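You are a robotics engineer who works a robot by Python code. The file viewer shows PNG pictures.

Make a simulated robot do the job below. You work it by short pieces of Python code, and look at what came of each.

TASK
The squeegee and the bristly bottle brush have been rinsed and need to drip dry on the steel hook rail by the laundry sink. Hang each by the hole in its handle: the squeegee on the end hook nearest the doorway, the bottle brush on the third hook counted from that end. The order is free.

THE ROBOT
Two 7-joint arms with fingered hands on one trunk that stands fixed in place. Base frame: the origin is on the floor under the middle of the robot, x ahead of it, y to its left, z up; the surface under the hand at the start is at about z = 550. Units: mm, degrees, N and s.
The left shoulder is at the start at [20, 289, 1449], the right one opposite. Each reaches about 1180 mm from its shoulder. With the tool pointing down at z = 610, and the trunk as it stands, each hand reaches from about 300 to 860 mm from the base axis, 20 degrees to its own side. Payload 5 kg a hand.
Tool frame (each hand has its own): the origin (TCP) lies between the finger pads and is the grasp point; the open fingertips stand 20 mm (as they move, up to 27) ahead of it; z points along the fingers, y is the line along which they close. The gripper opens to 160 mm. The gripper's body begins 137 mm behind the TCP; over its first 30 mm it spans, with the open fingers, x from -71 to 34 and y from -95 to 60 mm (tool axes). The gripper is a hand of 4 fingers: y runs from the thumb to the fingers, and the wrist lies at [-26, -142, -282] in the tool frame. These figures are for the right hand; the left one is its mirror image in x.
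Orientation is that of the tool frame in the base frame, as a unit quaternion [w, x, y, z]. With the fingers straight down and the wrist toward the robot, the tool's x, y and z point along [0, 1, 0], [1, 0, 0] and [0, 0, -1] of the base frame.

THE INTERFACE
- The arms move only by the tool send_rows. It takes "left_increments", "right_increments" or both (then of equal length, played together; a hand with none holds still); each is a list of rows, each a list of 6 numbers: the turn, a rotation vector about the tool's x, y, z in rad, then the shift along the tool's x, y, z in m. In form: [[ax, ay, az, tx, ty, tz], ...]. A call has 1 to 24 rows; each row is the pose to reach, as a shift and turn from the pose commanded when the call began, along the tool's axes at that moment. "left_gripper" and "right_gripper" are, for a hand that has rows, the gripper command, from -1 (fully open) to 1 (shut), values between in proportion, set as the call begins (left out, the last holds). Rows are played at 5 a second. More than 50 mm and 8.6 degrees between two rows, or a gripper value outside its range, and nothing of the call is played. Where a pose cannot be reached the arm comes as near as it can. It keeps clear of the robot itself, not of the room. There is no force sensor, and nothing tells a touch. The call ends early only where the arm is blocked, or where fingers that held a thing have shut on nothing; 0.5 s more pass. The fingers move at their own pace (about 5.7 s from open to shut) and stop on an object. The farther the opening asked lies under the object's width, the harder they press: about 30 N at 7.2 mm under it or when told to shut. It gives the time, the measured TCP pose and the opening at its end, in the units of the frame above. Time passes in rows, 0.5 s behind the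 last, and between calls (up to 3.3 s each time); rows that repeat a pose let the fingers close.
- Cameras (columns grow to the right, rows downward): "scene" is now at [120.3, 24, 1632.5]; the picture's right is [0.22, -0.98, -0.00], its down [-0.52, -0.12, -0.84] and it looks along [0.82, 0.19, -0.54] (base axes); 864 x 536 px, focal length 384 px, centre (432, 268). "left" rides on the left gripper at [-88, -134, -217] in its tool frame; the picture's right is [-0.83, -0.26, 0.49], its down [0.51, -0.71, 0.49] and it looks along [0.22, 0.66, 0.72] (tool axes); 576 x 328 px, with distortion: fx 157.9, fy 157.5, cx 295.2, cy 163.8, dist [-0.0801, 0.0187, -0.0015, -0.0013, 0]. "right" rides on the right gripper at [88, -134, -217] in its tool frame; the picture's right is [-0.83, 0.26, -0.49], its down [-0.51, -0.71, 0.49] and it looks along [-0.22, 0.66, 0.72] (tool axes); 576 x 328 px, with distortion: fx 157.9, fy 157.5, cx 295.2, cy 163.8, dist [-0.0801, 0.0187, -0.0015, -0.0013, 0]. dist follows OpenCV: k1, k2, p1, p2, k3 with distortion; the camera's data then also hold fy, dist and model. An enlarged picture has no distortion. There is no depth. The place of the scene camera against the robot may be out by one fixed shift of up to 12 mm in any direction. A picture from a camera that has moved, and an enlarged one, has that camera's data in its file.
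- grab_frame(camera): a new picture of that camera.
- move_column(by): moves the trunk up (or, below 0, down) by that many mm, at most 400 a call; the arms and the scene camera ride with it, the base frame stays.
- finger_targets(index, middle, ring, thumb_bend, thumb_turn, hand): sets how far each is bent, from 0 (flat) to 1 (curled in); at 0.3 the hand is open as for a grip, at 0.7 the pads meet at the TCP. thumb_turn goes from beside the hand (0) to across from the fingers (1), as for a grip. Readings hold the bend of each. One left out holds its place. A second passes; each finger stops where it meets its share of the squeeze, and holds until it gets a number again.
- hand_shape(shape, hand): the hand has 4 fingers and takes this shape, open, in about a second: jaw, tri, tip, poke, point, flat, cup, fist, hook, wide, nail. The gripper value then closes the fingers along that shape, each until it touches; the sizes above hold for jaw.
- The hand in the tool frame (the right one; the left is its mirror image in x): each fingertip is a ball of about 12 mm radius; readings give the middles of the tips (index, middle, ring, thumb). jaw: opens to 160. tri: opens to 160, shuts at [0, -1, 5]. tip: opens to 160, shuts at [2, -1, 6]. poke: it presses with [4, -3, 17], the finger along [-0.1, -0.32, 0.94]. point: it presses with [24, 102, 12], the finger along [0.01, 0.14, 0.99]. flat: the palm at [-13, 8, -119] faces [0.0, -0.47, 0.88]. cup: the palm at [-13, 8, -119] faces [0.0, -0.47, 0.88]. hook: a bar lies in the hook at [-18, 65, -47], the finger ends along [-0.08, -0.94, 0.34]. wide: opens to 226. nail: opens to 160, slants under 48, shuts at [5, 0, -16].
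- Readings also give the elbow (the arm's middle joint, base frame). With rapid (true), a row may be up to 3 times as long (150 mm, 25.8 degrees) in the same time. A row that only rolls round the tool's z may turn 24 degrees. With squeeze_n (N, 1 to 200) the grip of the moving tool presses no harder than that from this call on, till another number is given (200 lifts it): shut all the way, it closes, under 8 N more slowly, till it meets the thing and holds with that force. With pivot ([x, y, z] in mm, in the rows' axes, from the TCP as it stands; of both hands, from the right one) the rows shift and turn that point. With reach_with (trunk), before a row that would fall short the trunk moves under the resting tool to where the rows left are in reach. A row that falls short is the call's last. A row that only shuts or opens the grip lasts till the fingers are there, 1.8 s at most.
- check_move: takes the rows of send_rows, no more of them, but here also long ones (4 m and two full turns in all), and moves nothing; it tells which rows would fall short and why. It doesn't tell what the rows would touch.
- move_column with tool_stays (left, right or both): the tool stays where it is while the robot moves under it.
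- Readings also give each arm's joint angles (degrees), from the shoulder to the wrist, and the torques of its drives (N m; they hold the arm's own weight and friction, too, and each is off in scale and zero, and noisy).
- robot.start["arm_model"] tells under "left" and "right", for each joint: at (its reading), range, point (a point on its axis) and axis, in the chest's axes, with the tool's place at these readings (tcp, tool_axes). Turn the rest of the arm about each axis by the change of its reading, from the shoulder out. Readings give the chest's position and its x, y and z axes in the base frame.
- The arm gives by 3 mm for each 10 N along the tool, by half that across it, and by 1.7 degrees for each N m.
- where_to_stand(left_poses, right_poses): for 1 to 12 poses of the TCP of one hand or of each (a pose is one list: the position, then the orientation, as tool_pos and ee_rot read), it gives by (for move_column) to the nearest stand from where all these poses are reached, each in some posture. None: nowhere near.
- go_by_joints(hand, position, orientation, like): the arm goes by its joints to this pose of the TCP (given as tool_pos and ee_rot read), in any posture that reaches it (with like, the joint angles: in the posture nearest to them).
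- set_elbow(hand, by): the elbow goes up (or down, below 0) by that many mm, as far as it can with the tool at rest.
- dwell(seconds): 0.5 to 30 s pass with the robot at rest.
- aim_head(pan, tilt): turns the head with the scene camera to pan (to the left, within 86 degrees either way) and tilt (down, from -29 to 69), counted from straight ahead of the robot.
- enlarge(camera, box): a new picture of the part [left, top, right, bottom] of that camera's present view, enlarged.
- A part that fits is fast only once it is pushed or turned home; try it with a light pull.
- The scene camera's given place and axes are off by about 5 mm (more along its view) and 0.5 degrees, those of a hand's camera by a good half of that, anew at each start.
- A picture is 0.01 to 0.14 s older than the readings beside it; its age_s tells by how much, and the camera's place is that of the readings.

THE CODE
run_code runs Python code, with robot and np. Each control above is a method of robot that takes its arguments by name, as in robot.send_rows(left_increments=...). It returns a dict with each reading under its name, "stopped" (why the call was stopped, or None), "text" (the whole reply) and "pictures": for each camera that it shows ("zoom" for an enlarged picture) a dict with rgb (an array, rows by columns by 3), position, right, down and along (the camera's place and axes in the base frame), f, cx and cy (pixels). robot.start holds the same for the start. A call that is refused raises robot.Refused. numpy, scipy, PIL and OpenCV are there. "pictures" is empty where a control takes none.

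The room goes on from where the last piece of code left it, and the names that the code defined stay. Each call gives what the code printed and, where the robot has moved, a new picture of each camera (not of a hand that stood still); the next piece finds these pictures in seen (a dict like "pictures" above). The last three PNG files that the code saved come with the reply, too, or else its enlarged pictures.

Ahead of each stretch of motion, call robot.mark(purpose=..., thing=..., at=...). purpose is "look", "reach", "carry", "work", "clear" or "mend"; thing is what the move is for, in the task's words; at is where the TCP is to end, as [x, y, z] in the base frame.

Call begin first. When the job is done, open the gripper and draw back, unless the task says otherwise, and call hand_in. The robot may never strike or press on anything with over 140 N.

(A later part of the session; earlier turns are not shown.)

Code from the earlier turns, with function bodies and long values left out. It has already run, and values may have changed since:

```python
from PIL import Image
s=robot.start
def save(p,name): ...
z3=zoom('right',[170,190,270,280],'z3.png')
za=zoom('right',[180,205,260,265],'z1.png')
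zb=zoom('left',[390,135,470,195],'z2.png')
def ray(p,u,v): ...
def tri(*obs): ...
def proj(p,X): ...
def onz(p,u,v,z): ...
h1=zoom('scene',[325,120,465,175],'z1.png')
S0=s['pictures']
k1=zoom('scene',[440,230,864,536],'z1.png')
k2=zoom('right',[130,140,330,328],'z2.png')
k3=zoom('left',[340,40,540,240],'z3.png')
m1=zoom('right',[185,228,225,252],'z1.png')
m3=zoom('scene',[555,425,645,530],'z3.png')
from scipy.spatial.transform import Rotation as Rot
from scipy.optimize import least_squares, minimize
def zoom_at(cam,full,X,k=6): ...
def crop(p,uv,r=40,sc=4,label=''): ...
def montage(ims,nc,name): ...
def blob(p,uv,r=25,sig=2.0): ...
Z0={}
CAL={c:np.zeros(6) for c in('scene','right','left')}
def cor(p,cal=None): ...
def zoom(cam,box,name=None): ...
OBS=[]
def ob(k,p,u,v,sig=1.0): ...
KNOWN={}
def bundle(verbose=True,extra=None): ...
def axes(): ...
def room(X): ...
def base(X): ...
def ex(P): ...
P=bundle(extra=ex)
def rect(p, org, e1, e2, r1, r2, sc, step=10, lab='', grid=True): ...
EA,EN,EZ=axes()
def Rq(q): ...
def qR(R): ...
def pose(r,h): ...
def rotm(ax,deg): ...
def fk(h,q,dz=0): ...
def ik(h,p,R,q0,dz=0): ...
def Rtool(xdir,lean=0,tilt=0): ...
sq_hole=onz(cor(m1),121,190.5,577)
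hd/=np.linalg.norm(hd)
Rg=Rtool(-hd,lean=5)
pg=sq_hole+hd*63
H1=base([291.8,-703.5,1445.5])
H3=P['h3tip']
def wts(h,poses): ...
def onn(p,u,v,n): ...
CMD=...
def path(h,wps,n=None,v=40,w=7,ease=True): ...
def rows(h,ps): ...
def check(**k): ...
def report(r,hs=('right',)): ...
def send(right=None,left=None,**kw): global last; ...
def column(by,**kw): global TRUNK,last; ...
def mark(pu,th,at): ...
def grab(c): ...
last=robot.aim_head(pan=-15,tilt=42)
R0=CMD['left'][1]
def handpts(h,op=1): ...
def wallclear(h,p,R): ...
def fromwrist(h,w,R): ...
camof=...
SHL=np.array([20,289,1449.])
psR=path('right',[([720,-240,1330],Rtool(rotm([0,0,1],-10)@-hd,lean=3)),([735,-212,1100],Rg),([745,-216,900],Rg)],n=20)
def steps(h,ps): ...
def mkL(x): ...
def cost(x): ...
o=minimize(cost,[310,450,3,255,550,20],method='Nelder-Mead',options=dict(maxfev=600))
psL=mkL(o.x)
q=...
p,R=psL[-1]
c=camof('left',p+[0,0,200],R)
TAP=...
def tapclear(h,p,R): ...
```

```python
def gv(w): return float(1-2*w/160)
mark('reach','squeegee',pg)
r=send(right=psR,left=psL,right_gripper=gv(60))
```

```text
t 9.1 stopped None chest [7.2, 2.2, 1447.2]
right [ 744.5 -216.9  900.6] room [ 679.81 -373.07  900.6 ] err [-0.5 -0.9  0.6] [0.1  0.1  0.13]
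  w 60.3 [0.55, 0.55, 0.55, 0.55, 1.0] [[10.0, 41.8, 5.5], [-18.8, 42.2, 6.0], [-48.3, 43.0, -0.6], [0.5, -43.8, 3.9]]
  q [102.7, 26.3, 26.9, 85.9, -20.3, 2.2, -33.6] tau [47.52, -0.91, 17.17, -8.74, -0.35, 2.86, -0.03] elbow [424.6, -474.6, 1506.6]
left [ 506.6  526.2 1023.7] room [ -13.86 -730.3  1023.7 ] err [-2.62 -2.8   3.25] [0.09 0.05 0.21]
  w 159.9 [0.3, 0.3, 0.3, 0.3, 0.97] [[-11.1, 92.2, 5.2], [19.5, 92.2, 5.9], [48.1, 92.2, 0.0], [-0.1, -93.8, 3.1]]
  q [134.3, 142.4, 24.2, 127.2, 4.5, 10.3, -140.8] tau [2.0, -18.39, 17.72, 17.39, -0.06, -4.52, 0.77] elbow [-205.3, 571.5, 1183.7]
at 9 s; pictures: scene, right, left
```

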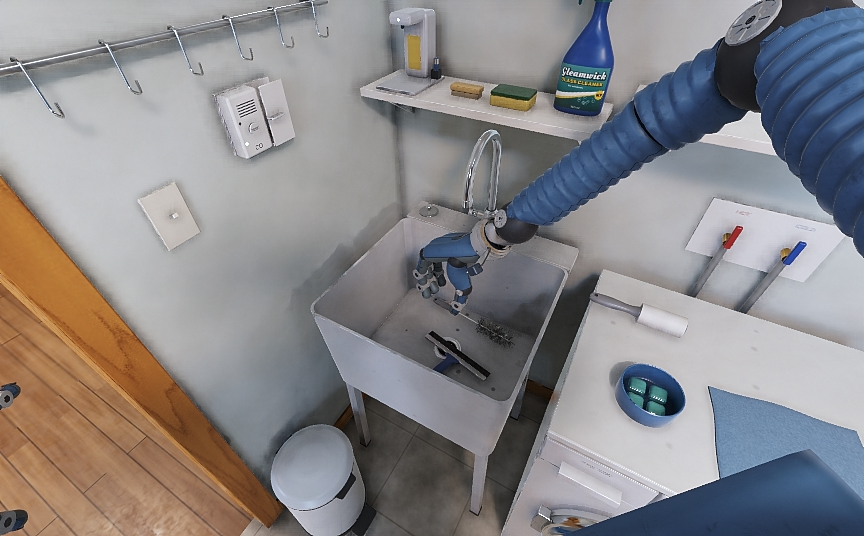

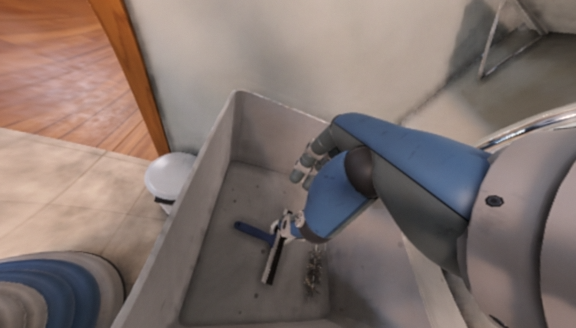

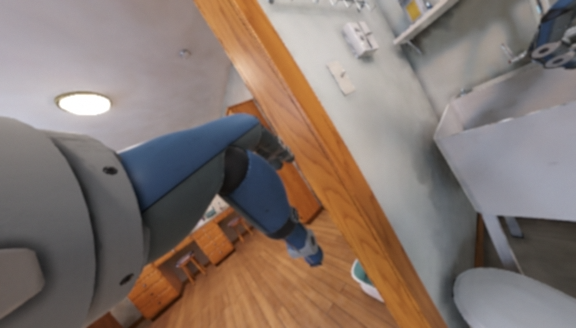

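```python
def zat(cam,X,k=6):
    return zoom_at(cam,cor(grab(cam)),X,k)
a1=zat('scene',CMD['right'][0]+[-50,-30,130],4);save(a1,'z1.png')
a2=zat('right',sq_hole+hd*40,5);save(a2,'z2.png')
a3=zat('right',base([700,-400,560]),2)
rect(a3,[0,0,560.5],EN,EA,(-680,-110),(1000,500),1.6,step=50,lab='right floor').save('z3.png')
```

```text
at 9 s; pictures: z1.png, z2.png, z3.png
```

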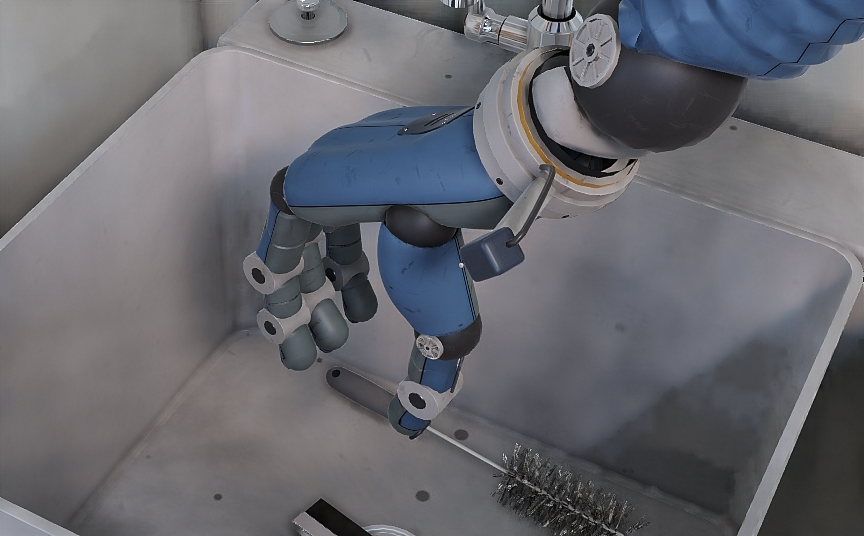

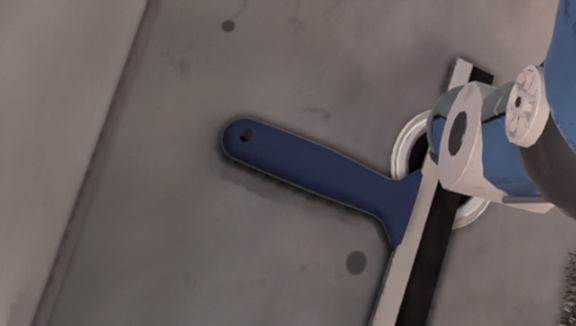

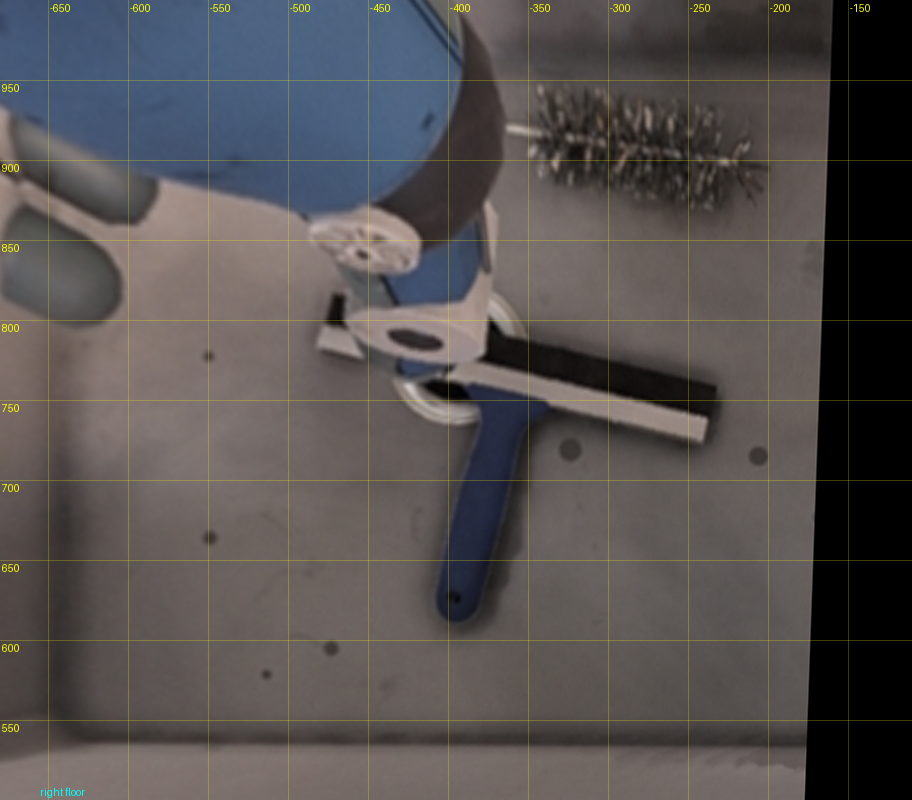

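```python
for k,an in dict(spot5=(663,-554),spot6=(593,-478),spot7=(576,-519),spot8=(714,-208)).items():
    P[k]=base([*an,560.5])
    pic=za if k in('spot5','spot6','spot7') else z3
    uv=blob(pic,proj(cor(pic),P[k])[0],r=6,sig=0.8);print(k,uv-proj(cor(pic),P[k])[0]);ob(k,pic,*uv,sig=0.7)
def obs_spots(cam,keys):
    ims=[];full=cor(grab(cam))
    for k in keys:
        p=zoom_at(cam,full,P[k])
        if p is None: continue
        u0=proj(cor(p),P[k])[0];uv=blob(p,u0,r=18,sig=1.5);ob(k,p,*uv,sig=0.5);print(cam,k,uv-u0)
        ims.append(crop(p,uv,r=40,sc=2,label=k+cam))
    return ims
ims=obs_spots('right',['spot3','spot4','spot5','spot6','spot7','spot8'])+obs_spots('scene',['spot1','spot2','spot3','spot4'])
a4=zat('right',sq_hole,6)
t1=zat('scene',H1,6);t3=zat('scene',H3,6)
mark('reach','squeegee',pg)
column(-200)
ims+=obs_spots('right',['spot3','spot5','spot6','spot7'])
montage(ims,5,'z1.png')
a5=zat('right',sq_hole+hd*40,6);save(a5,'z2.png')
montage([crop(p,proj(cor(p),X)[0],r=25,sc=6) for p,X in((m1,sq_hole),(a4,sq_hole),(a5,sq_hole),(t1,H1),(t3,H3),(h1,H1))],3,'z3.png')
```

```text
spot5 [-0.6  0.6]
spot6 [-0.2  0.8]
spot7 [0.4 0.7]
spot8 [0.2 0.1]
right spot3 [-0.4  4.9]
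right spot4 [-0.1  6.5]
right spot5 [-0.9  7.2]
right spot6 [0.6 8.6]
right spot7 [1.3 8.7]
right spot8 [0.4 5.6]
scene spot1 [-0.5  1.1]
scene spot2 [-0.1  1.2]
scene spot3 [-0.1  1.3]
scene spot4 [-0.1  1.3]
t 12.3 stopped None chest [5.8, 2.8, 1248.7]
left [506.1 528.  823.8] room [ -15.49 -731.22  823.8 ] err [-3.12 -1.    3.35] [ 0.02 -0.02  0.18]
  w 159.9 [0.3, 0.3, 0.3, 0.3, 0.97] [[-11.1, 92.2, 5.2], [19.5, 92.2, 5.9], [48.1, 92.2, 0.0], [-0.1, -93.8, 3.1]]
  q [134.4, 142.2, 24.2, 127.0, 4.4, 10.3, -140.5] tau [3.61, -19.03, 17.13, 17.14, -0.2, -4.61, 0.63] elbow [-203.2, 571.9, 983.8]
right [ 743.9 -217.1  700.7] room [ 679.53 -372.5   700.7 ] err [-1.1 -1.1  0.7] [0.   0.15 0.23]
  w 60.3 [0.55, 0.55, 0.55, 0.55, 1.0] [[10.0, 41.8, 5.5], [-18.8, 42.2, 6.0], [-48.3, 43.0, -0.6], [0.5, -43.8, 3.9]]
  q [102.8, 26.0, 26.6, 85.7, -27.1, 2.1, -26.4] tau [47.81, -0.84, 17.66, -8.68, -0.4, 3.36, -0.12] elbow [425.8, -470.9, 1311.3]
right spot3 [-5.5  1. ]
right spot5 [-3.8  8. ]
right spot6 [-2.1  9.1]
right spot7 [-0.6  9.9]
at 12 s; pictures: scene, right, left, z1.png, z2.png, z3.png
```

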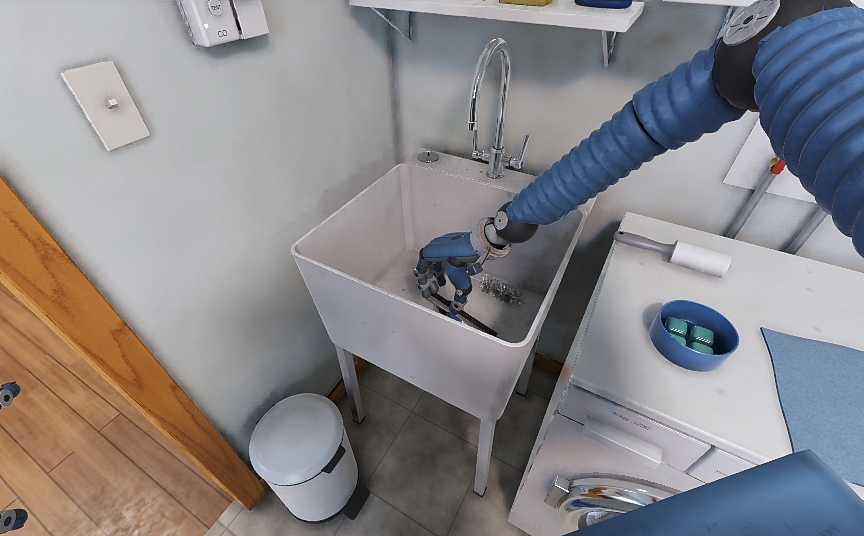

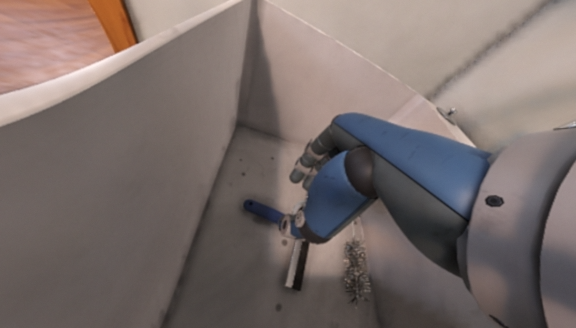

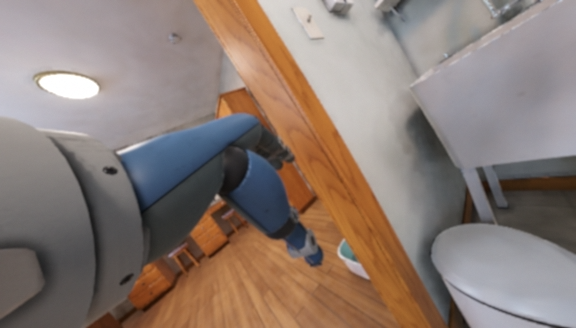

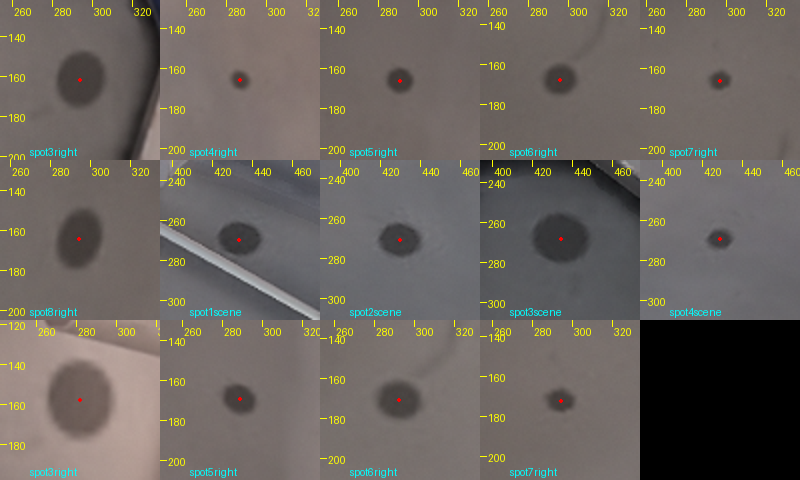

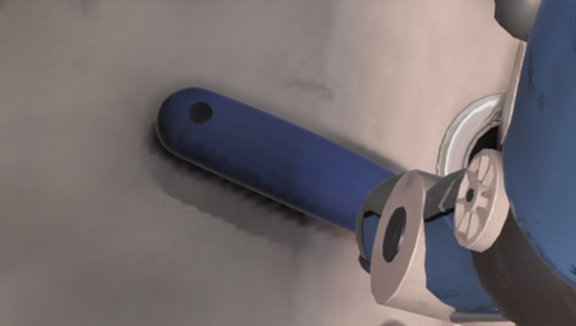

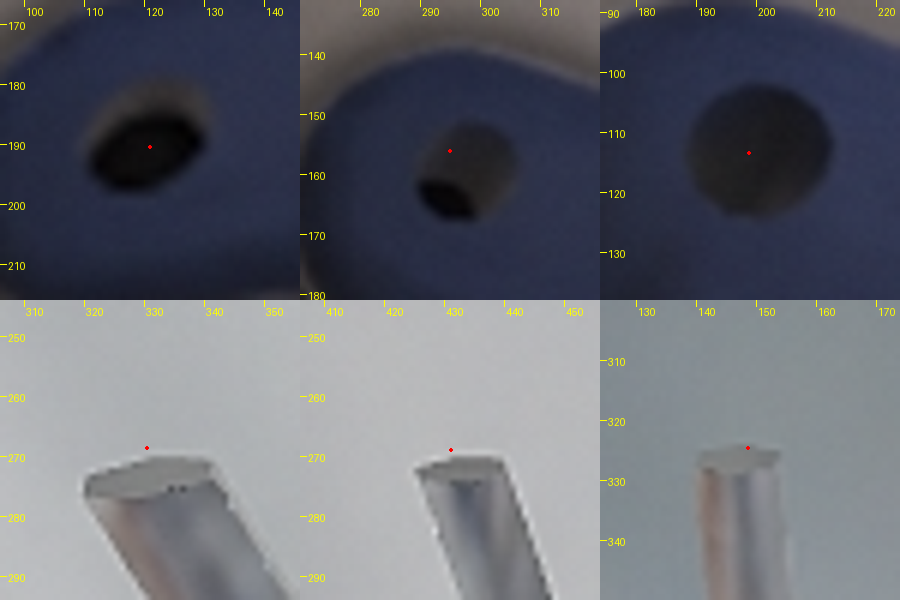

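```python
ob('shole',m1,120.3,188.3,1.0);ob('shole',a4,297.9,159.6,.5);ob('shole',a5,200.7,113,.5)
ob('h1tip',t1,331,273.5,1);ob('h1tip',h1,147,326.7,1);ob('h3tip',t3,432.7,272.2,.7)
KNOWN['h1tip']=(H1,30)
def vid(p): return (p['cam'],)+tuple(np.round(p['position'],1))+tuple(np.round(p['along'],4))
VIEW={}
def cor(p,cal=None):
    cal=cal or CAL
    c=cal[p['cam']]+VIEW.get(vid(p),0)
    R=np.stack([p['right'],p['down'],p['along']],1).astype(float)
    U,_,Vt=np.linalg.svd(R);R=U@Vt
    q=dict(p);q['position']=np.array(p['position'])+R@c[:3]+(cal['shift'] if p['cam']=='scene' else 0)
    R2=R@Rot.from_rotvec(np.radians(c[3:])).as_matrix()
    q['right'],q['down'],q['along']=R2.T
    return q
def bundle(extra=None,show=None):
    keys=sorted({o[0] for o in OBS});views=sorted({vid(o[1]) for o in OBS});cams=['scene','right','left']
    X0=np.array([P[k] if k in P else KNOWN[k][0] if k in KNOWN else tri(*[(cor(p),*uv) for kk,p,uv,_ in OBS if kk==k])[0] for k in keys])
    ki=np.array([keys.index(o[0]) for o in OBS]);vi=np.array([views.index(vid(o[1])) for o in OBS]);ci=np.array([cams.index(o[1]['cam']) for o in OBS])
    RR=Rot.from_matrix([np.stack([o[1]['right'],o[1]['down'],o[1]['along']],1) for o in OBS]).as_matrix();pos=np.array([o[1]['position'] for o in OBS])
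    f=np.array([o[1]['f'] for o in OBS])[:,None];cc=np.array([[o[1]['cx'],o[1]['cy']] for o in OBS]);uv=np.array([o[2] for o in OBS]);sg=np.array([o[3] for o in OBS])[:,None]
    nv=len(views)
    def un(x): return x[:18].reshape(3,6),x[18:21],x[21:21+6*nv].reshape(nv,6),x[21+6*nv:].reshape(-1,3)
    def rep(x):
        C,sh,V,X=un(x);c=C[ci]+V[vi]
        Y=np.einsum('nji,nj->ni',RR,X[ki]-pos-(ci==0)[:,None]*sh)-c[:,:3]
        Y=Rot.from_rotvec(np.radians(c[:,3:])).inv().apply(Y)
        return f*Y[:,:2]/Y[:,2:]+cc-uv
    def res(x):
        C,sh,V,X=un(x);Pp=dict(zip(keys,X))
        r=[(rep(x)/sg).ravel(),(C/np.array([[3,3,5,.35,.35,.35],[2,2,3,.2,.2,.2],[2,2,3,.2,.2,.2]])).ravel(),sh/5,(V/[.4,.4,.4,.07,.07,.07]).ravel()]
        r+=[(Pp[k]-KNOWN[k][0])/KNOWN[k][1] for k in keys if k in KNOWN]
        if extra: r+=[np.array(extra(Pp))]
        return np.concatenate(r)
    o=least_squares(res,np.concatenate([CAL['scene'],CAL['right'],CAL['left'],CAL['shift'],np.zeros(6*nv),X0.ravel()]),loss='soft_l1',f_scale=3,x_scale='jac')
    C,sh,V,X=un(o.x)
    for i,c in enumerate(cams): CAL[c]=C[i]
    CAL['shift']=sh;VIEW.update(dict(zip(views,V)));P.update(dict(zip(keys,X)))
    sd=un(np.sqrt(np.diag(np.linalg.inv(o.jac.T@o.jac))))[3];e=np.linalg.norm(rep(o.x),axis=1)
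    with np.printoptions(precision=2):
        for c in CAL: print(c,CAL[c])
        print('view rms',np.sqrt((V**2).mean(0)),'cost',o.cost)
    for i,k in enumerate(keys):
        if show is None or any(k.startswith(s_) for s_ in show): print(k,P[k],'room',room(P[k]),'sd',sd[i],'res',e[ki==i])
def ex(P):
    r=[(P['spot%d'%i][2]-P['spot1'][2])/0.3 for i in range(2,9)]
    d=(P['h6tip']-P['h3tip'])/3;r.append(d[2]/0.05)
    for i in(1,2,4,5):
        if 'h%dtip'%i in P: r+=list((P['h%dtip'%i]-P['h3tip']-d*(i-3))/0.3)
    return r
bundle(ex)
for p in(m1,a4,a5):
    d=room(P['shole']-cor(p)['position']);print(d[:2]/-d[2]*100)
montage([rect(p,P['shole'],EN,EA,(-20,20),(20,-20),8,step=5) for p in(m1,a4,a5)],3,'z1.png')
```

```text
scene [-0.    0.43  4.24 -0.19  0.18  0.64]
right [ 1.39  1.44  3.43  0.12 -0.14  0.02]
left [-1.75  0.28 -2.38 -0.03 -0.08 -0.16]
shift [ 3.2   2.92 -2.44]
view rms [0.09 0.17 0.09 0.05 0.02 0.02] cost 12.843234057776195
bhole [1044.5 -292.1  567.5] room [ 945.1 -532.   567.5] sd [2.4 2.2 2.9] res [0.1 0.  0.2]
h1tip [ 705.7  293.6 1443.4] room [ 291.4 -706.6 1443.4] sd [2.2 1.7 2. ] res [0.1 0.4]
h3tip [ 846.9  152.3 1443.5] room [ 491.2 -706.6 1443.5] sd [2.1 1.7 2. ] res [0.5 0.5 0.4 0.1]
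h4tip [ 917.5   81.7 1443.5] room [ 591.1 -706.5 1443.5] sd [2.1 1.7 2. ] res [0.1 0.2 0.2]
h5tip [ 988.3   10.9 1443.6] room [ 691.1 -706.6 1443.6] sd [2.2 1.7 2. ] res [0.2 0.6 0.3]
h6tip [1058.8  -59.7 1443.5] room [ 790.9 -706.4 1443.5] sd [2.3 1.8 2. ] res [0.1 0.4 0.8]
plug [1182.5 -305.8  883.9] room [1052.4 -620.   883.9] sd [4.2 2.6 3.9] res [0.2 0.2 0.3]
shelf [1182.2 -124.  1280.2] room [ 923.6 -748.3 1280.2] sd [3.7 2.2 2.5] res [0.3 0.2 0.4]
shole [ 723.3 -162.3  573.5] room [ 626.2 -396.7  573.5] sd [1.9 1.7 3. ] res [0.6 0.2 0. ]
spot1 [ 956.  -384.1  550.5] room [ 947.6 -404.4  550.5] sd [2.1 2.  2.5] res [0.1 0.5 0.2 0.1]
spot2 [ 899.9 -328.7  550.5] room [ 868.7 -403.9  550.5] sd [2.  1.9 2.5] res [0.1 0.2 0.4 0.1]
spot3 [ 742.2 -278.5  550.5] room [ 721.8 -327.9  550.5] sd [1.8 1.7 2.5] res [0.2 0.3 0.4 0.2 0.1 0.3]
spot4 [ 947.4 -157.5  550.4] room [ 781.2 -558.5  550.4] sd [2.1 1.9 2.5] res [0.2 0.  0.1 0.3 0.1]
spot5 [864.9 -76.6 550.5] room [ 665.8 -557.4  550.5] sd [2.  1.9 2.5] res [0.2 0.4 0.3]
spot6 [760.6 -81.7 550.5] room [ 595.6 -480.   550.5] sd [1.9 1.8 2.5] res [0.1 0.2 0.1]
spot7 [778.1 -40.6 550.5] room [ 578.9 -521.5  550.5] sd [1.9 1.8 2.5] res [0.1 0.  0. ]
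spot8 [ 655.1 -360.6  550.5] room [ 718.2 -208.2  550.5] sd [1.9 1.7 2.5] res [0.2 0. ]
[  0.3 -11. ]
[  7.6 -24.6]
[ 12.2 -38.7]
at 12 s; pictures: z1.png
```

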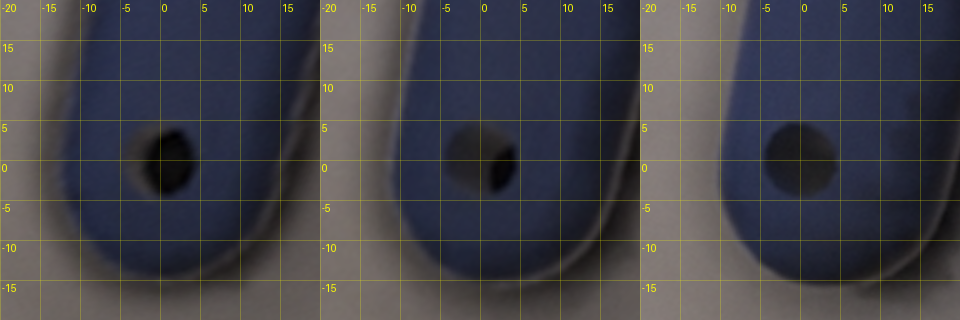

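```python
ey=np.cross([0,0,-1],-hd)
org=P['shole'].copy();org[2]=562
montage([rect(p,org,hd,ey,(-25,175),(35,-35),5,step=10) for p in(m1,a2,a5)],1,'z1.png')
a6=zat('right',base([900,-290,585]),4);save(a6,'z2.png')
ims=[rect(Z0[k,c],P[k],EN,EZ,(-36,8),(6,-26),11,step=5,lab=k+c) for k,c in(('h3tip','scene'),('h4tip','scene'),('h5tip','scene'),('h6tip','scene'))]
montage(ims,2,'z3.png')
```

```text
at 12 s; pictures: z1.png, z2.png, z3.png
```

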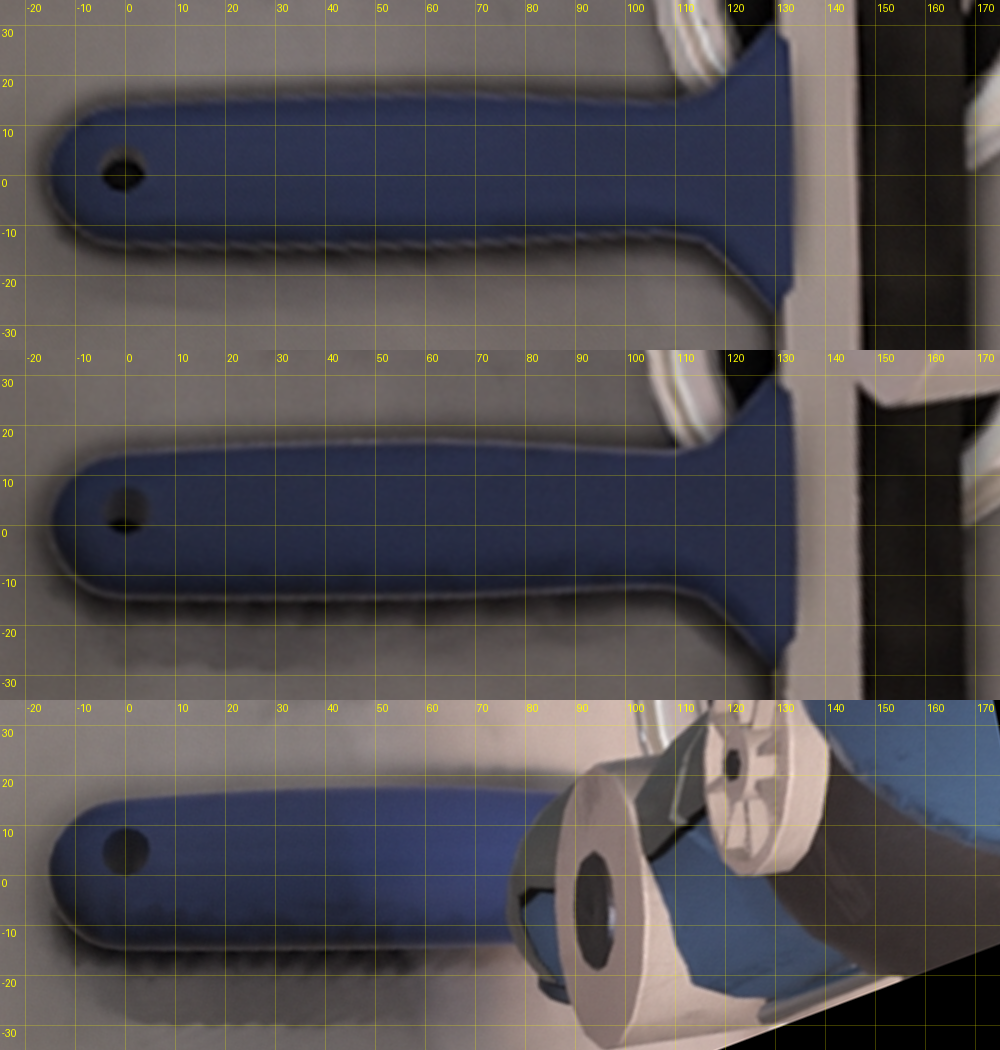

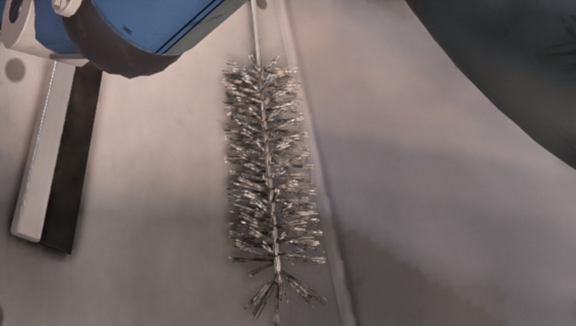

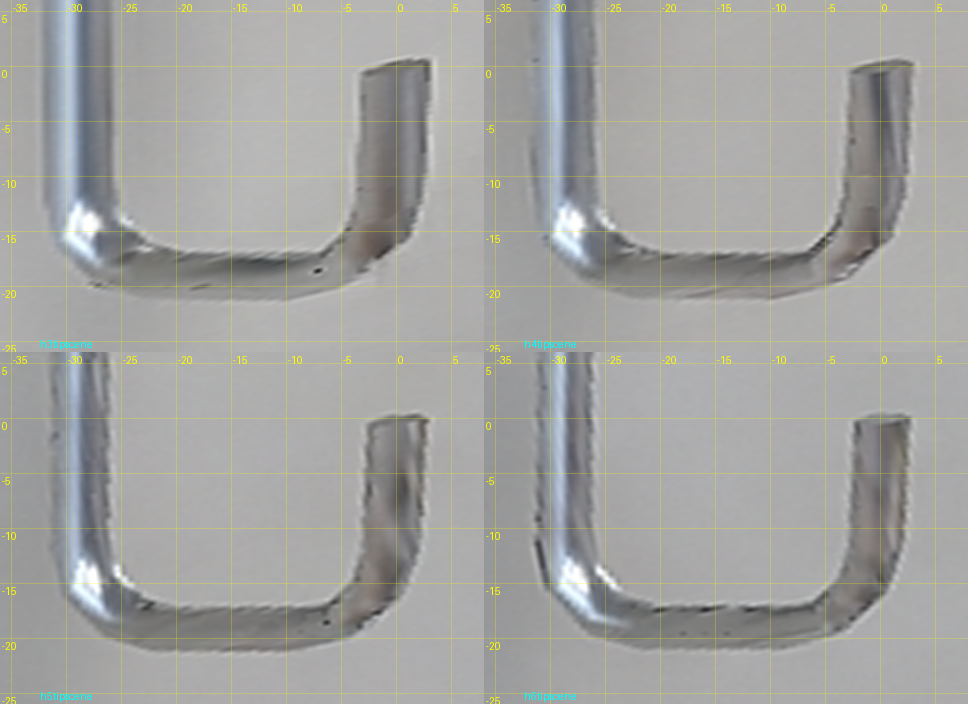

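```python
hd=hd+ey*0.014;hd/=np.linalg.norm(hd);ey=np.cross([0,0,-1],-hd)
pg=org+hd*58+ey*1.2;pg[2]=570
Rg=Rtool(-hd,lean=5)
ps=path('right',[(pg+[1,1,30],Rg),(pg+[1,1,-0.5],Rg)],v=25)
check(right=ps)
mark('reach','squeegee',pg)
r=send(right=ps,right_gripper=gv(48))
ims=obs_spots('right',['spot6','spot7','spot8'])
montage(ims,5,'z1.png')
a7=zat('right',org+hd*25,4);save(a7,'z2.png')
```

```text
every row is in reach
right fingertips at the last pose, as now bent (base frame): [[784.0, -181.0, 565.0], [799.0, -205.0, 563.0], [815.0, -230.0, 566.0], [716.0, -234.0, 566.0]]
t 14.4 stopped None chest [5.5, 3.0, 1248.7]
right [ 755.8 -213.6  570.9] room [ 685.47 -383.39  570.9 ] err [ 0.53 -3.23  1.4 ] [-0.21 -0.01 -0.16]
  w 48.6 [0.58, 0.59, 0.58, 0.58, 1.0] [[10.0, 36.5, 6.1], [-18.3, 36.1, 4.7], [-47.1, 36.5, 0.1], [-0.1, -37.1, 3.9]]
  q [83.4, 25.5, 38.3, 68.9, -32.4, -0.1, -31.2] tau [47.04, 2.62, 16.08, -6.16, -0.31, 2.77, -0.13] elbow [427.4, -460.1, 1173.6]
right spot6 [-1.9  3.6]
right spot7 [-1.7  3.6]
at 14 s; pictures: scene, right, z1.png, z2.png
```

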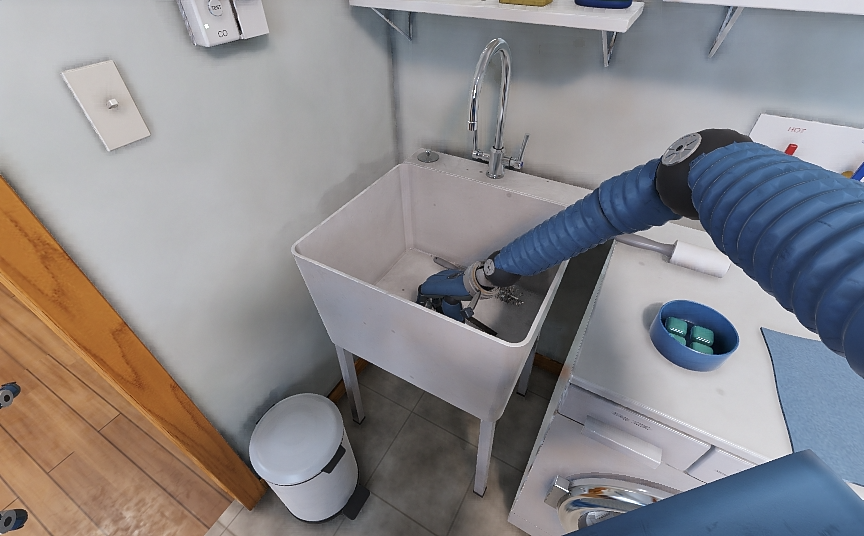

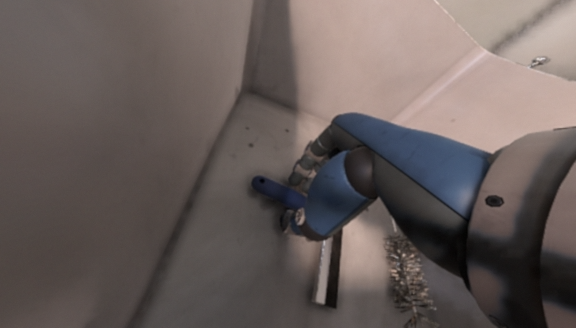

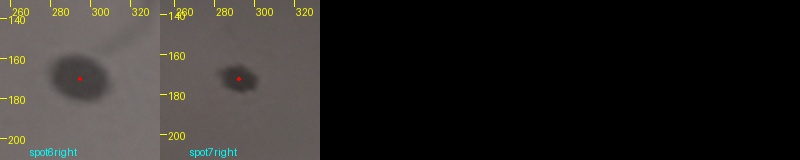

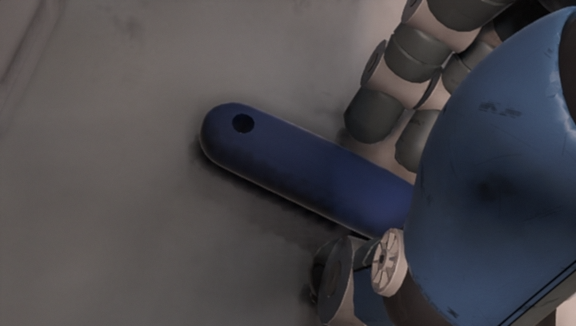

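```python
r=send(right=[CMD['right']]*4,right_gripper=1,squeeze_n=25)
a8=zat('right',org+hd*25,4);save(a8,'z1.png')
a9=zat('right',base([900,-290,575]),3);save(a9,'z2.png')
```

```text
t 16.5 stopped None chest [5.7, 3.0, 1248.6]
right [ 755.6 -213.6  570.5] room [ 685.33 -383.25  570.5 ] err [ 0.33 -3.23  1.  ] [-0.26 -0.11 -0.16]
  w 25.6 [0.65, 0.66, 0.67, 0.62, 1.0] [[11.6, 22.7, 6.0], [-20.5, 22.5, 4.7], [-48.1, 20.2, 1.2], [0.5, -26.8, 3.6]]
  q [83.4, 25.5, 38.2, 69.0, -32.5, 0.2, -31.2] tau [46.57, 1.77, 15.99, -5.36, -0.31, 2.5, -0.04] elbow [427.4, -460.1, 1173.6]
at 17 s; pictures: scene, right, z1.png, z2.png
```

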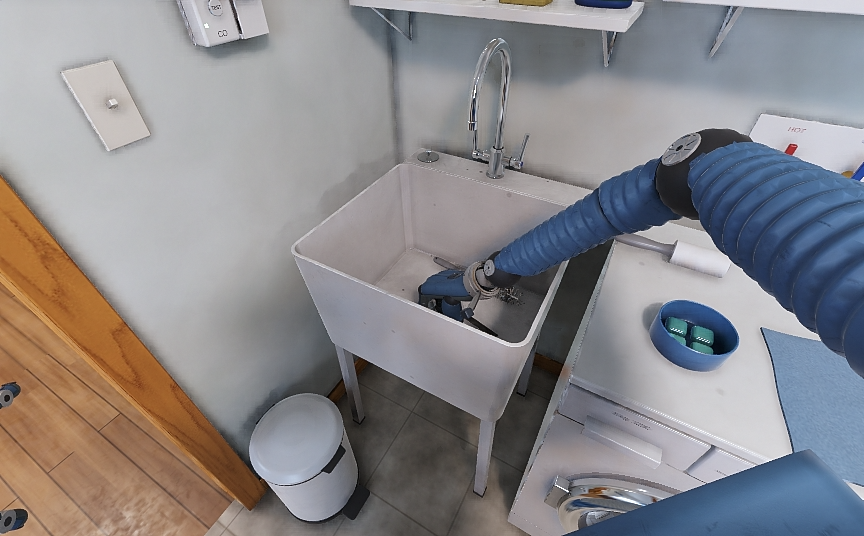

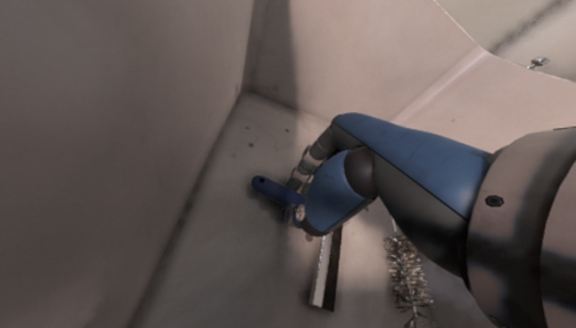

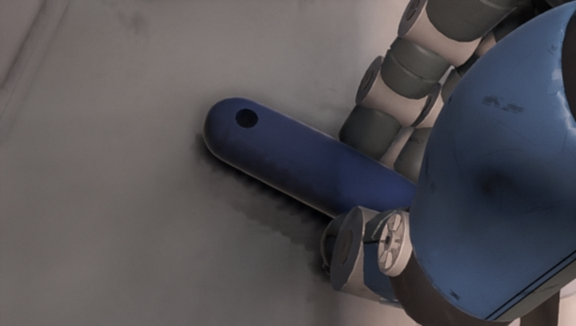

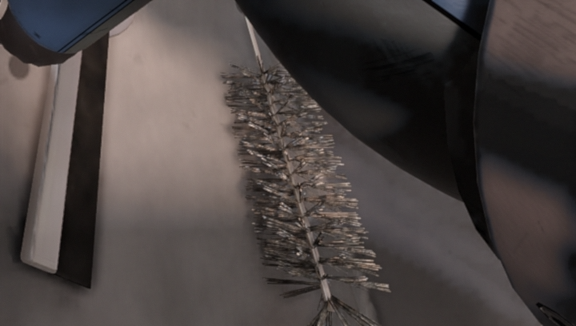

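```python
H1=P['h1tip'];H3=P['h3tip']
G_sq=last
box_h=[215,155,311,210]
b0=zoom('right',box_h);b0b=zoom('right',[280,265,376,320])
mark('carry','squeegee',H1+EN*55+[0,0,30])
p,R=CMD['right']
r=send(right=path('right',[(p+[-4,4,60],R)],v=20))
b1=zoom('right',box_h);b1b=zoom('right',[280,265,376,320])
montage([Image.fromarray(x['rgb']) for x in(b0,b0b,b1,b1b)],2,'z1.png')
```

```text
t 18.6 stopped None chest [6.0, 2.9, 1248.6]
right [ 749.7 -207.6  631.5] room [ 676.91 -383.32  631.5 ] err [-1.57 -1.23  2.  ] [-0.15  0.09 -0.16]
  w 24.2 [0.65, 0.65, 0.67, 0.63, 1.0] [[9.7, 22.9, 5.9], [-19.4, 22.7, 6.3], [-48.3, 18.5, -0.1], [0.3, -27.2, 3.8]]
  q [93.0, 24.9, 31.4, 77.6, -29.3, 2.1, -28.2] tau [50.49, 0.28, 17.72, -8.22, -0.32, 3.25, -0.05] elbow [433.4, -461.8, 1240.6]
at 19 s; pictures: scene, right, z1.png
```

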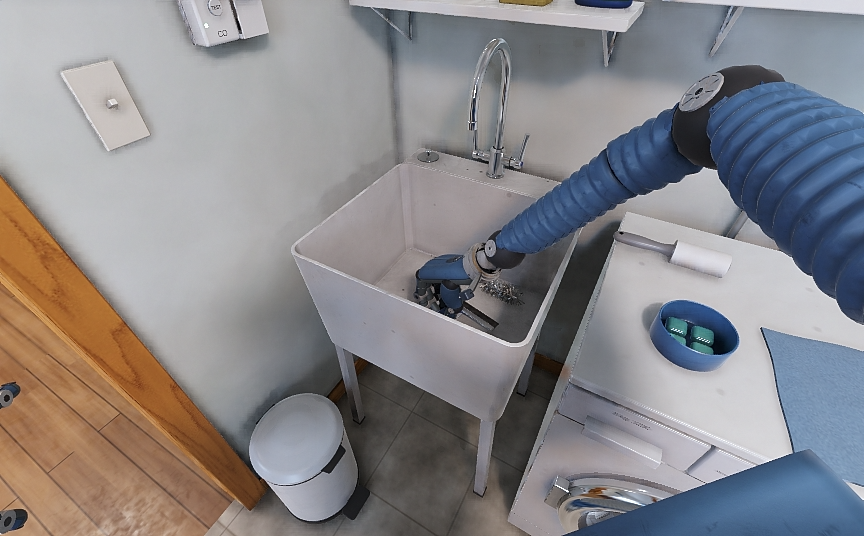

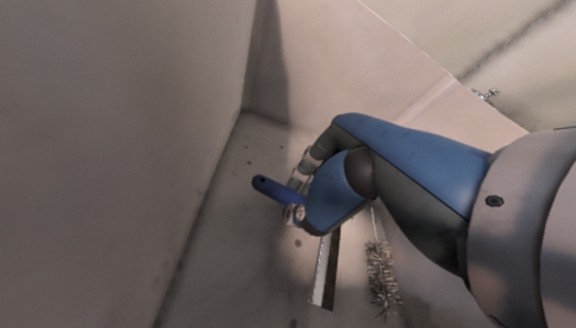

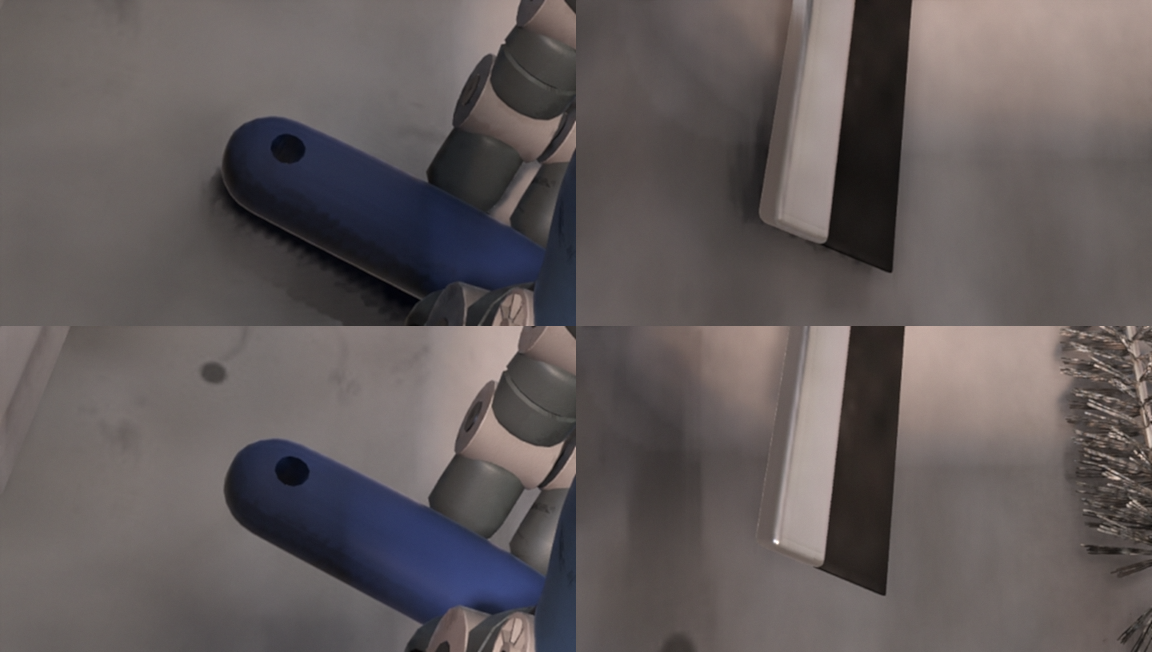

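```python
column(400)
b2=zoom('right',box_h);b2b=zoom('right',[280,265,376,320])
montage([Image.fromarray(x['rgb']) for x in(b1,b1b,b2,b2b)],2,'z1.png')
p,R=pose(last,'right')
c1=zat('scene',p+R@[-30,0,10],4);save(c1,'z2.png')
l1=zat('left',H1,6);l3=zat('left',H3,6)
montage([Image.fromarray(x['rgb']) for x in(l1,l3)],2,'z3.png')
print(proj(cor(l1),H1),proj(cor(l3),H3))
C1=last
```

```text
t 24.2 stopped None chest [8.9, 1.4, 1648.2]
left [ 507.2  529.  1222.7] room [ -15.41 -732.7  1222.7 ] err [-2.02  0.    2.25] [0.09 0.05 0.21]
  w 159.9 [0.3, 0.3, 0.3, 0.3, 0.97] [[-11.1, 92.2, 5.2], [19.5, 92.2, 5.9], [48.1, 92.2, 0.0], [-0.1, -93.8, 3.1]]
  q [134.1, 142.2, 24.1, 127.1, 3.4, 10.1, -139.5] tau [1.93, -17.13, 18.08, 16.6, -0.16, -4.46, 0.53] elbow [-205.6, 572.0, 1387.4]
right [ 749.6 -207.1 1030.7] room [ 676.49 -383.61 1030.7 ] err [-1.67 -0.73  1.2 ] [-0.11 -0.06 -0.16]
  w 24.2 [0.65, 0.65, 0.67, 0.63, 1.0] [[9.7, 22.9, 5.9], [-19.0, 23.5, 5.9], [-48.3, 18.5, -0.1], [0.3, -27.2, 3.8]]
  q [92.6, 25.5, 32.4, 78.0, -11.0, 2.2, -47.3] tau [49.9, 0.7, 17.57, -7.32, -0.36, 2.19, -0.13] elbow [432.1, -464.4, 1638.2]
[[281.6 169.3]] [[278.7 167.6]]
at 24 s; pictures: scene, right, left, z1.png, z2.png, z3.png
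```

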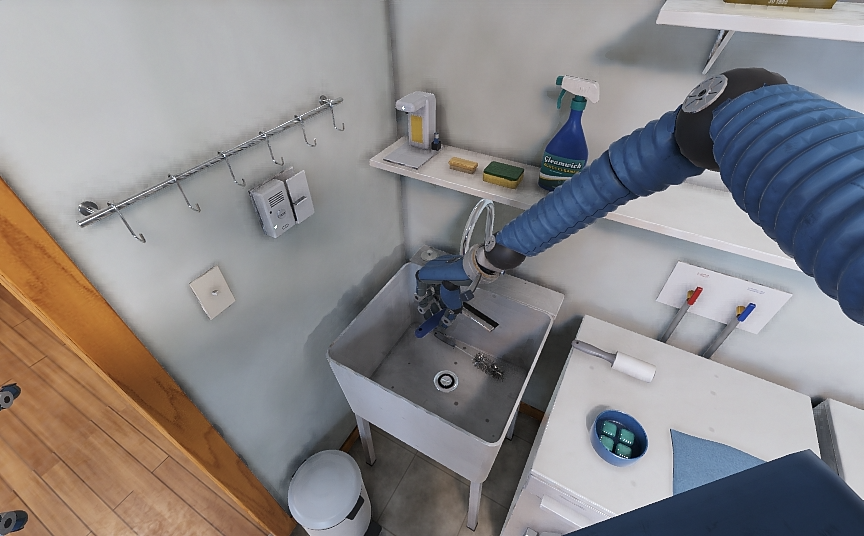

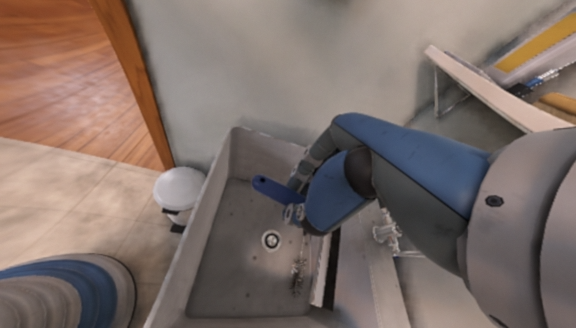

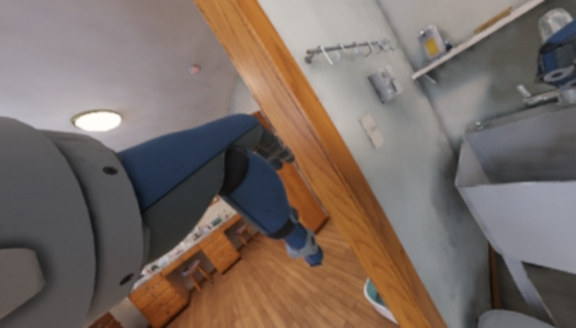

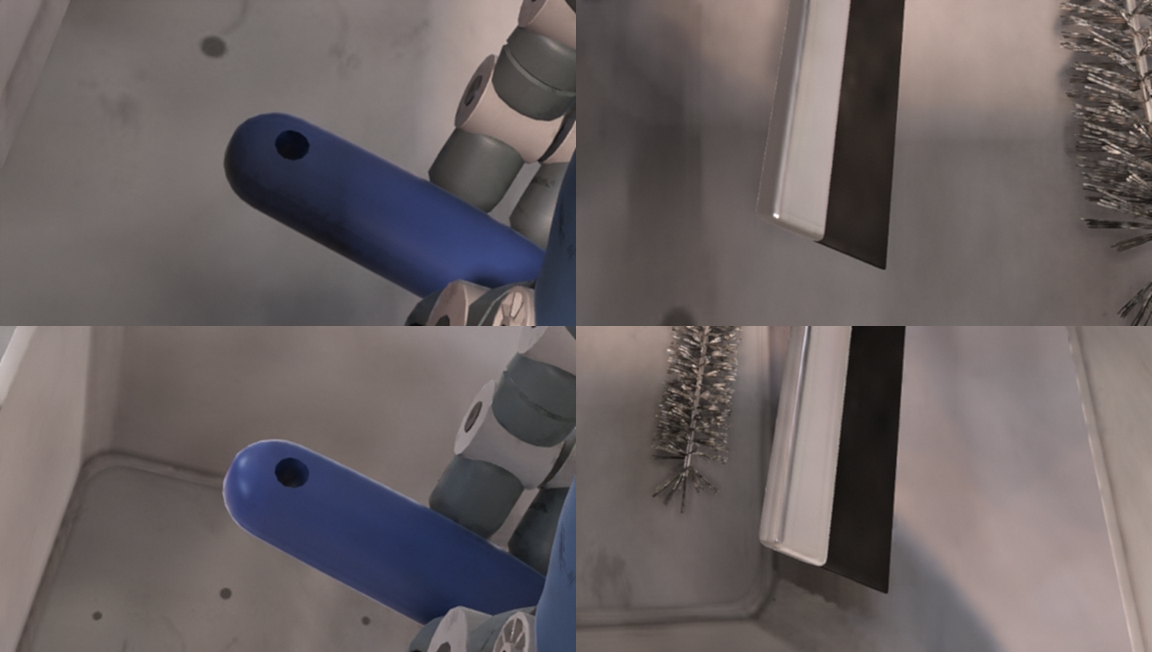

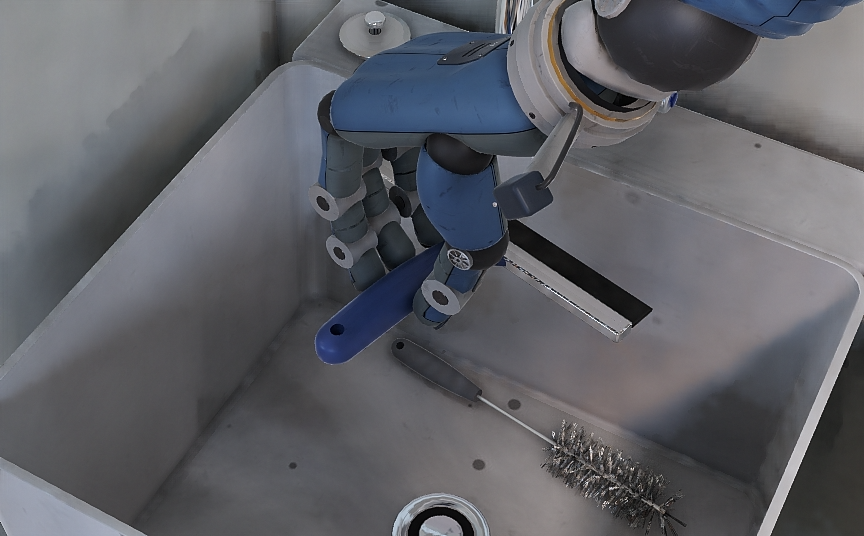

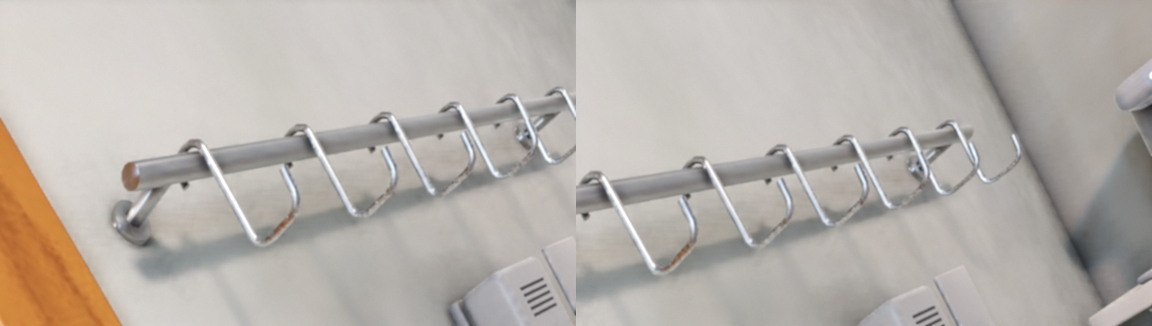

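```python
t1=zat('scene',H1,6);t3=zat('scene',H3,6);t6=zat('scene',P['h6tip'],6)
montage([crop(p,proj(cor(p),X)[0],r=25,sc=6) for p,X in((t1,H1),(t3,H3),(t6,P['h6tip']),(l1,H1),(l3,H3),(l3,P['h6tip']))],3,'z1.png')
ims=obs_spots('scene',['spot1','spot2','spot3','spot4'])+obs_spots('right',['spot3','spot5','spot8'])
p,R=pose(last,'right')
Xh,e=tri((cor(b2),291.5,146.5),(cor(c1),337.5,329.5));print(R.T@(Xh-p),e)
Xb,e=tri((cor(b2b),312,267),(cor(c1),652,310));print(R.T@(Xb-p),e)
p0,R00=pose(G_sq,'right');print('from floor',R00.T@(P['shole']-p0))
Xb0,e=tri((cor(za),293,283),(cor(zb),390,220),(cor(m3),618,473));print(Xb0,R00.T@(Xb0-p0),e)
Xb1,e=tri((cor(za),296,76),(cor(zb),146,149),(cor(m3),307,48));print(Xb1,R00.T@(Xb1-p0),e)
RTO=rotm([0,1,0],-5);cTO=R.T@(Xh-p)+RTO@[0,0,11]
def hang(H,dn,dz,th,psi,da=0):
    RO=Rtool(-EN,lean=th)@rotm([0,0,1],-psi)
    Rt=RO@RTO.T
    return H+EN*dn+EZ*dz+EA*da-Rt@cTO,Rt
for psi in(15,22,30):
    seq=[hang(H1,40,50,5,psi),hang(H1,0,22,5,psi),hang(H1,0,-5,10,psi),hang(H1,-2,-11,30,psi*.8),hang(H1,-8,-16,60,psi*.4),hang(H1,-14,-20,90,0)]
    print(psi);check(right=[(np.array([670,-60,1250.]),rotm([0,0,1],-25)@R)]+seq)
```

```text
scene spot1 [ 0.  -0.2]
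scene spot2 [-0.1  0.1]
scene spot3 [ 0.1 -0.2]
scene spot4 [-0.2  0.4]
right spot3 [-0.2 -0.8]
right spot5 [0.2 0. ]
right spot8 [-0.9 -0.9]
[62.1 -1.  -0.9] [0.4 0.4]
[-103.7 -128.4    5.2] [0.3 0.3]
from floor [60.6 -1.4  2. ]
[ 702.9 -370.9  559.6] [-108.5 -126.     2.1] [0.6 0.3 0.3]
[ 917.8 -242.2  554.8] [-108.7  124.5    6.7] [0.3 1.1 0.8]
15
every row is in reach
right fingertips at the last pose, as now bent (base frame): [[731.0, 286.0, 1374.0], [733.0, 288.0, 1345.0], [728.0, 288.0, 1315.0], [695.0, 321.0, 1364.0]]
22
every row is in reach
right fingertips at the last pose, as now bent (base frame): [[731.0, 286.0, 1374.0], [733.0, 288.0, 1345.0], [728.0, 288.0, 1315.0], [695.0, 321.0, 1364.0]]
30
every row is in reach
right fingertips at the last pose, as now bent (base frame): [[731.0, 286.0, 1374.0], [733.0, 288.0, 1345.0], [728.0, 288.0, 1315.0], [695.0, 321.0, 1364.0]]
at 24 s; pictures: scene, z1.png
```

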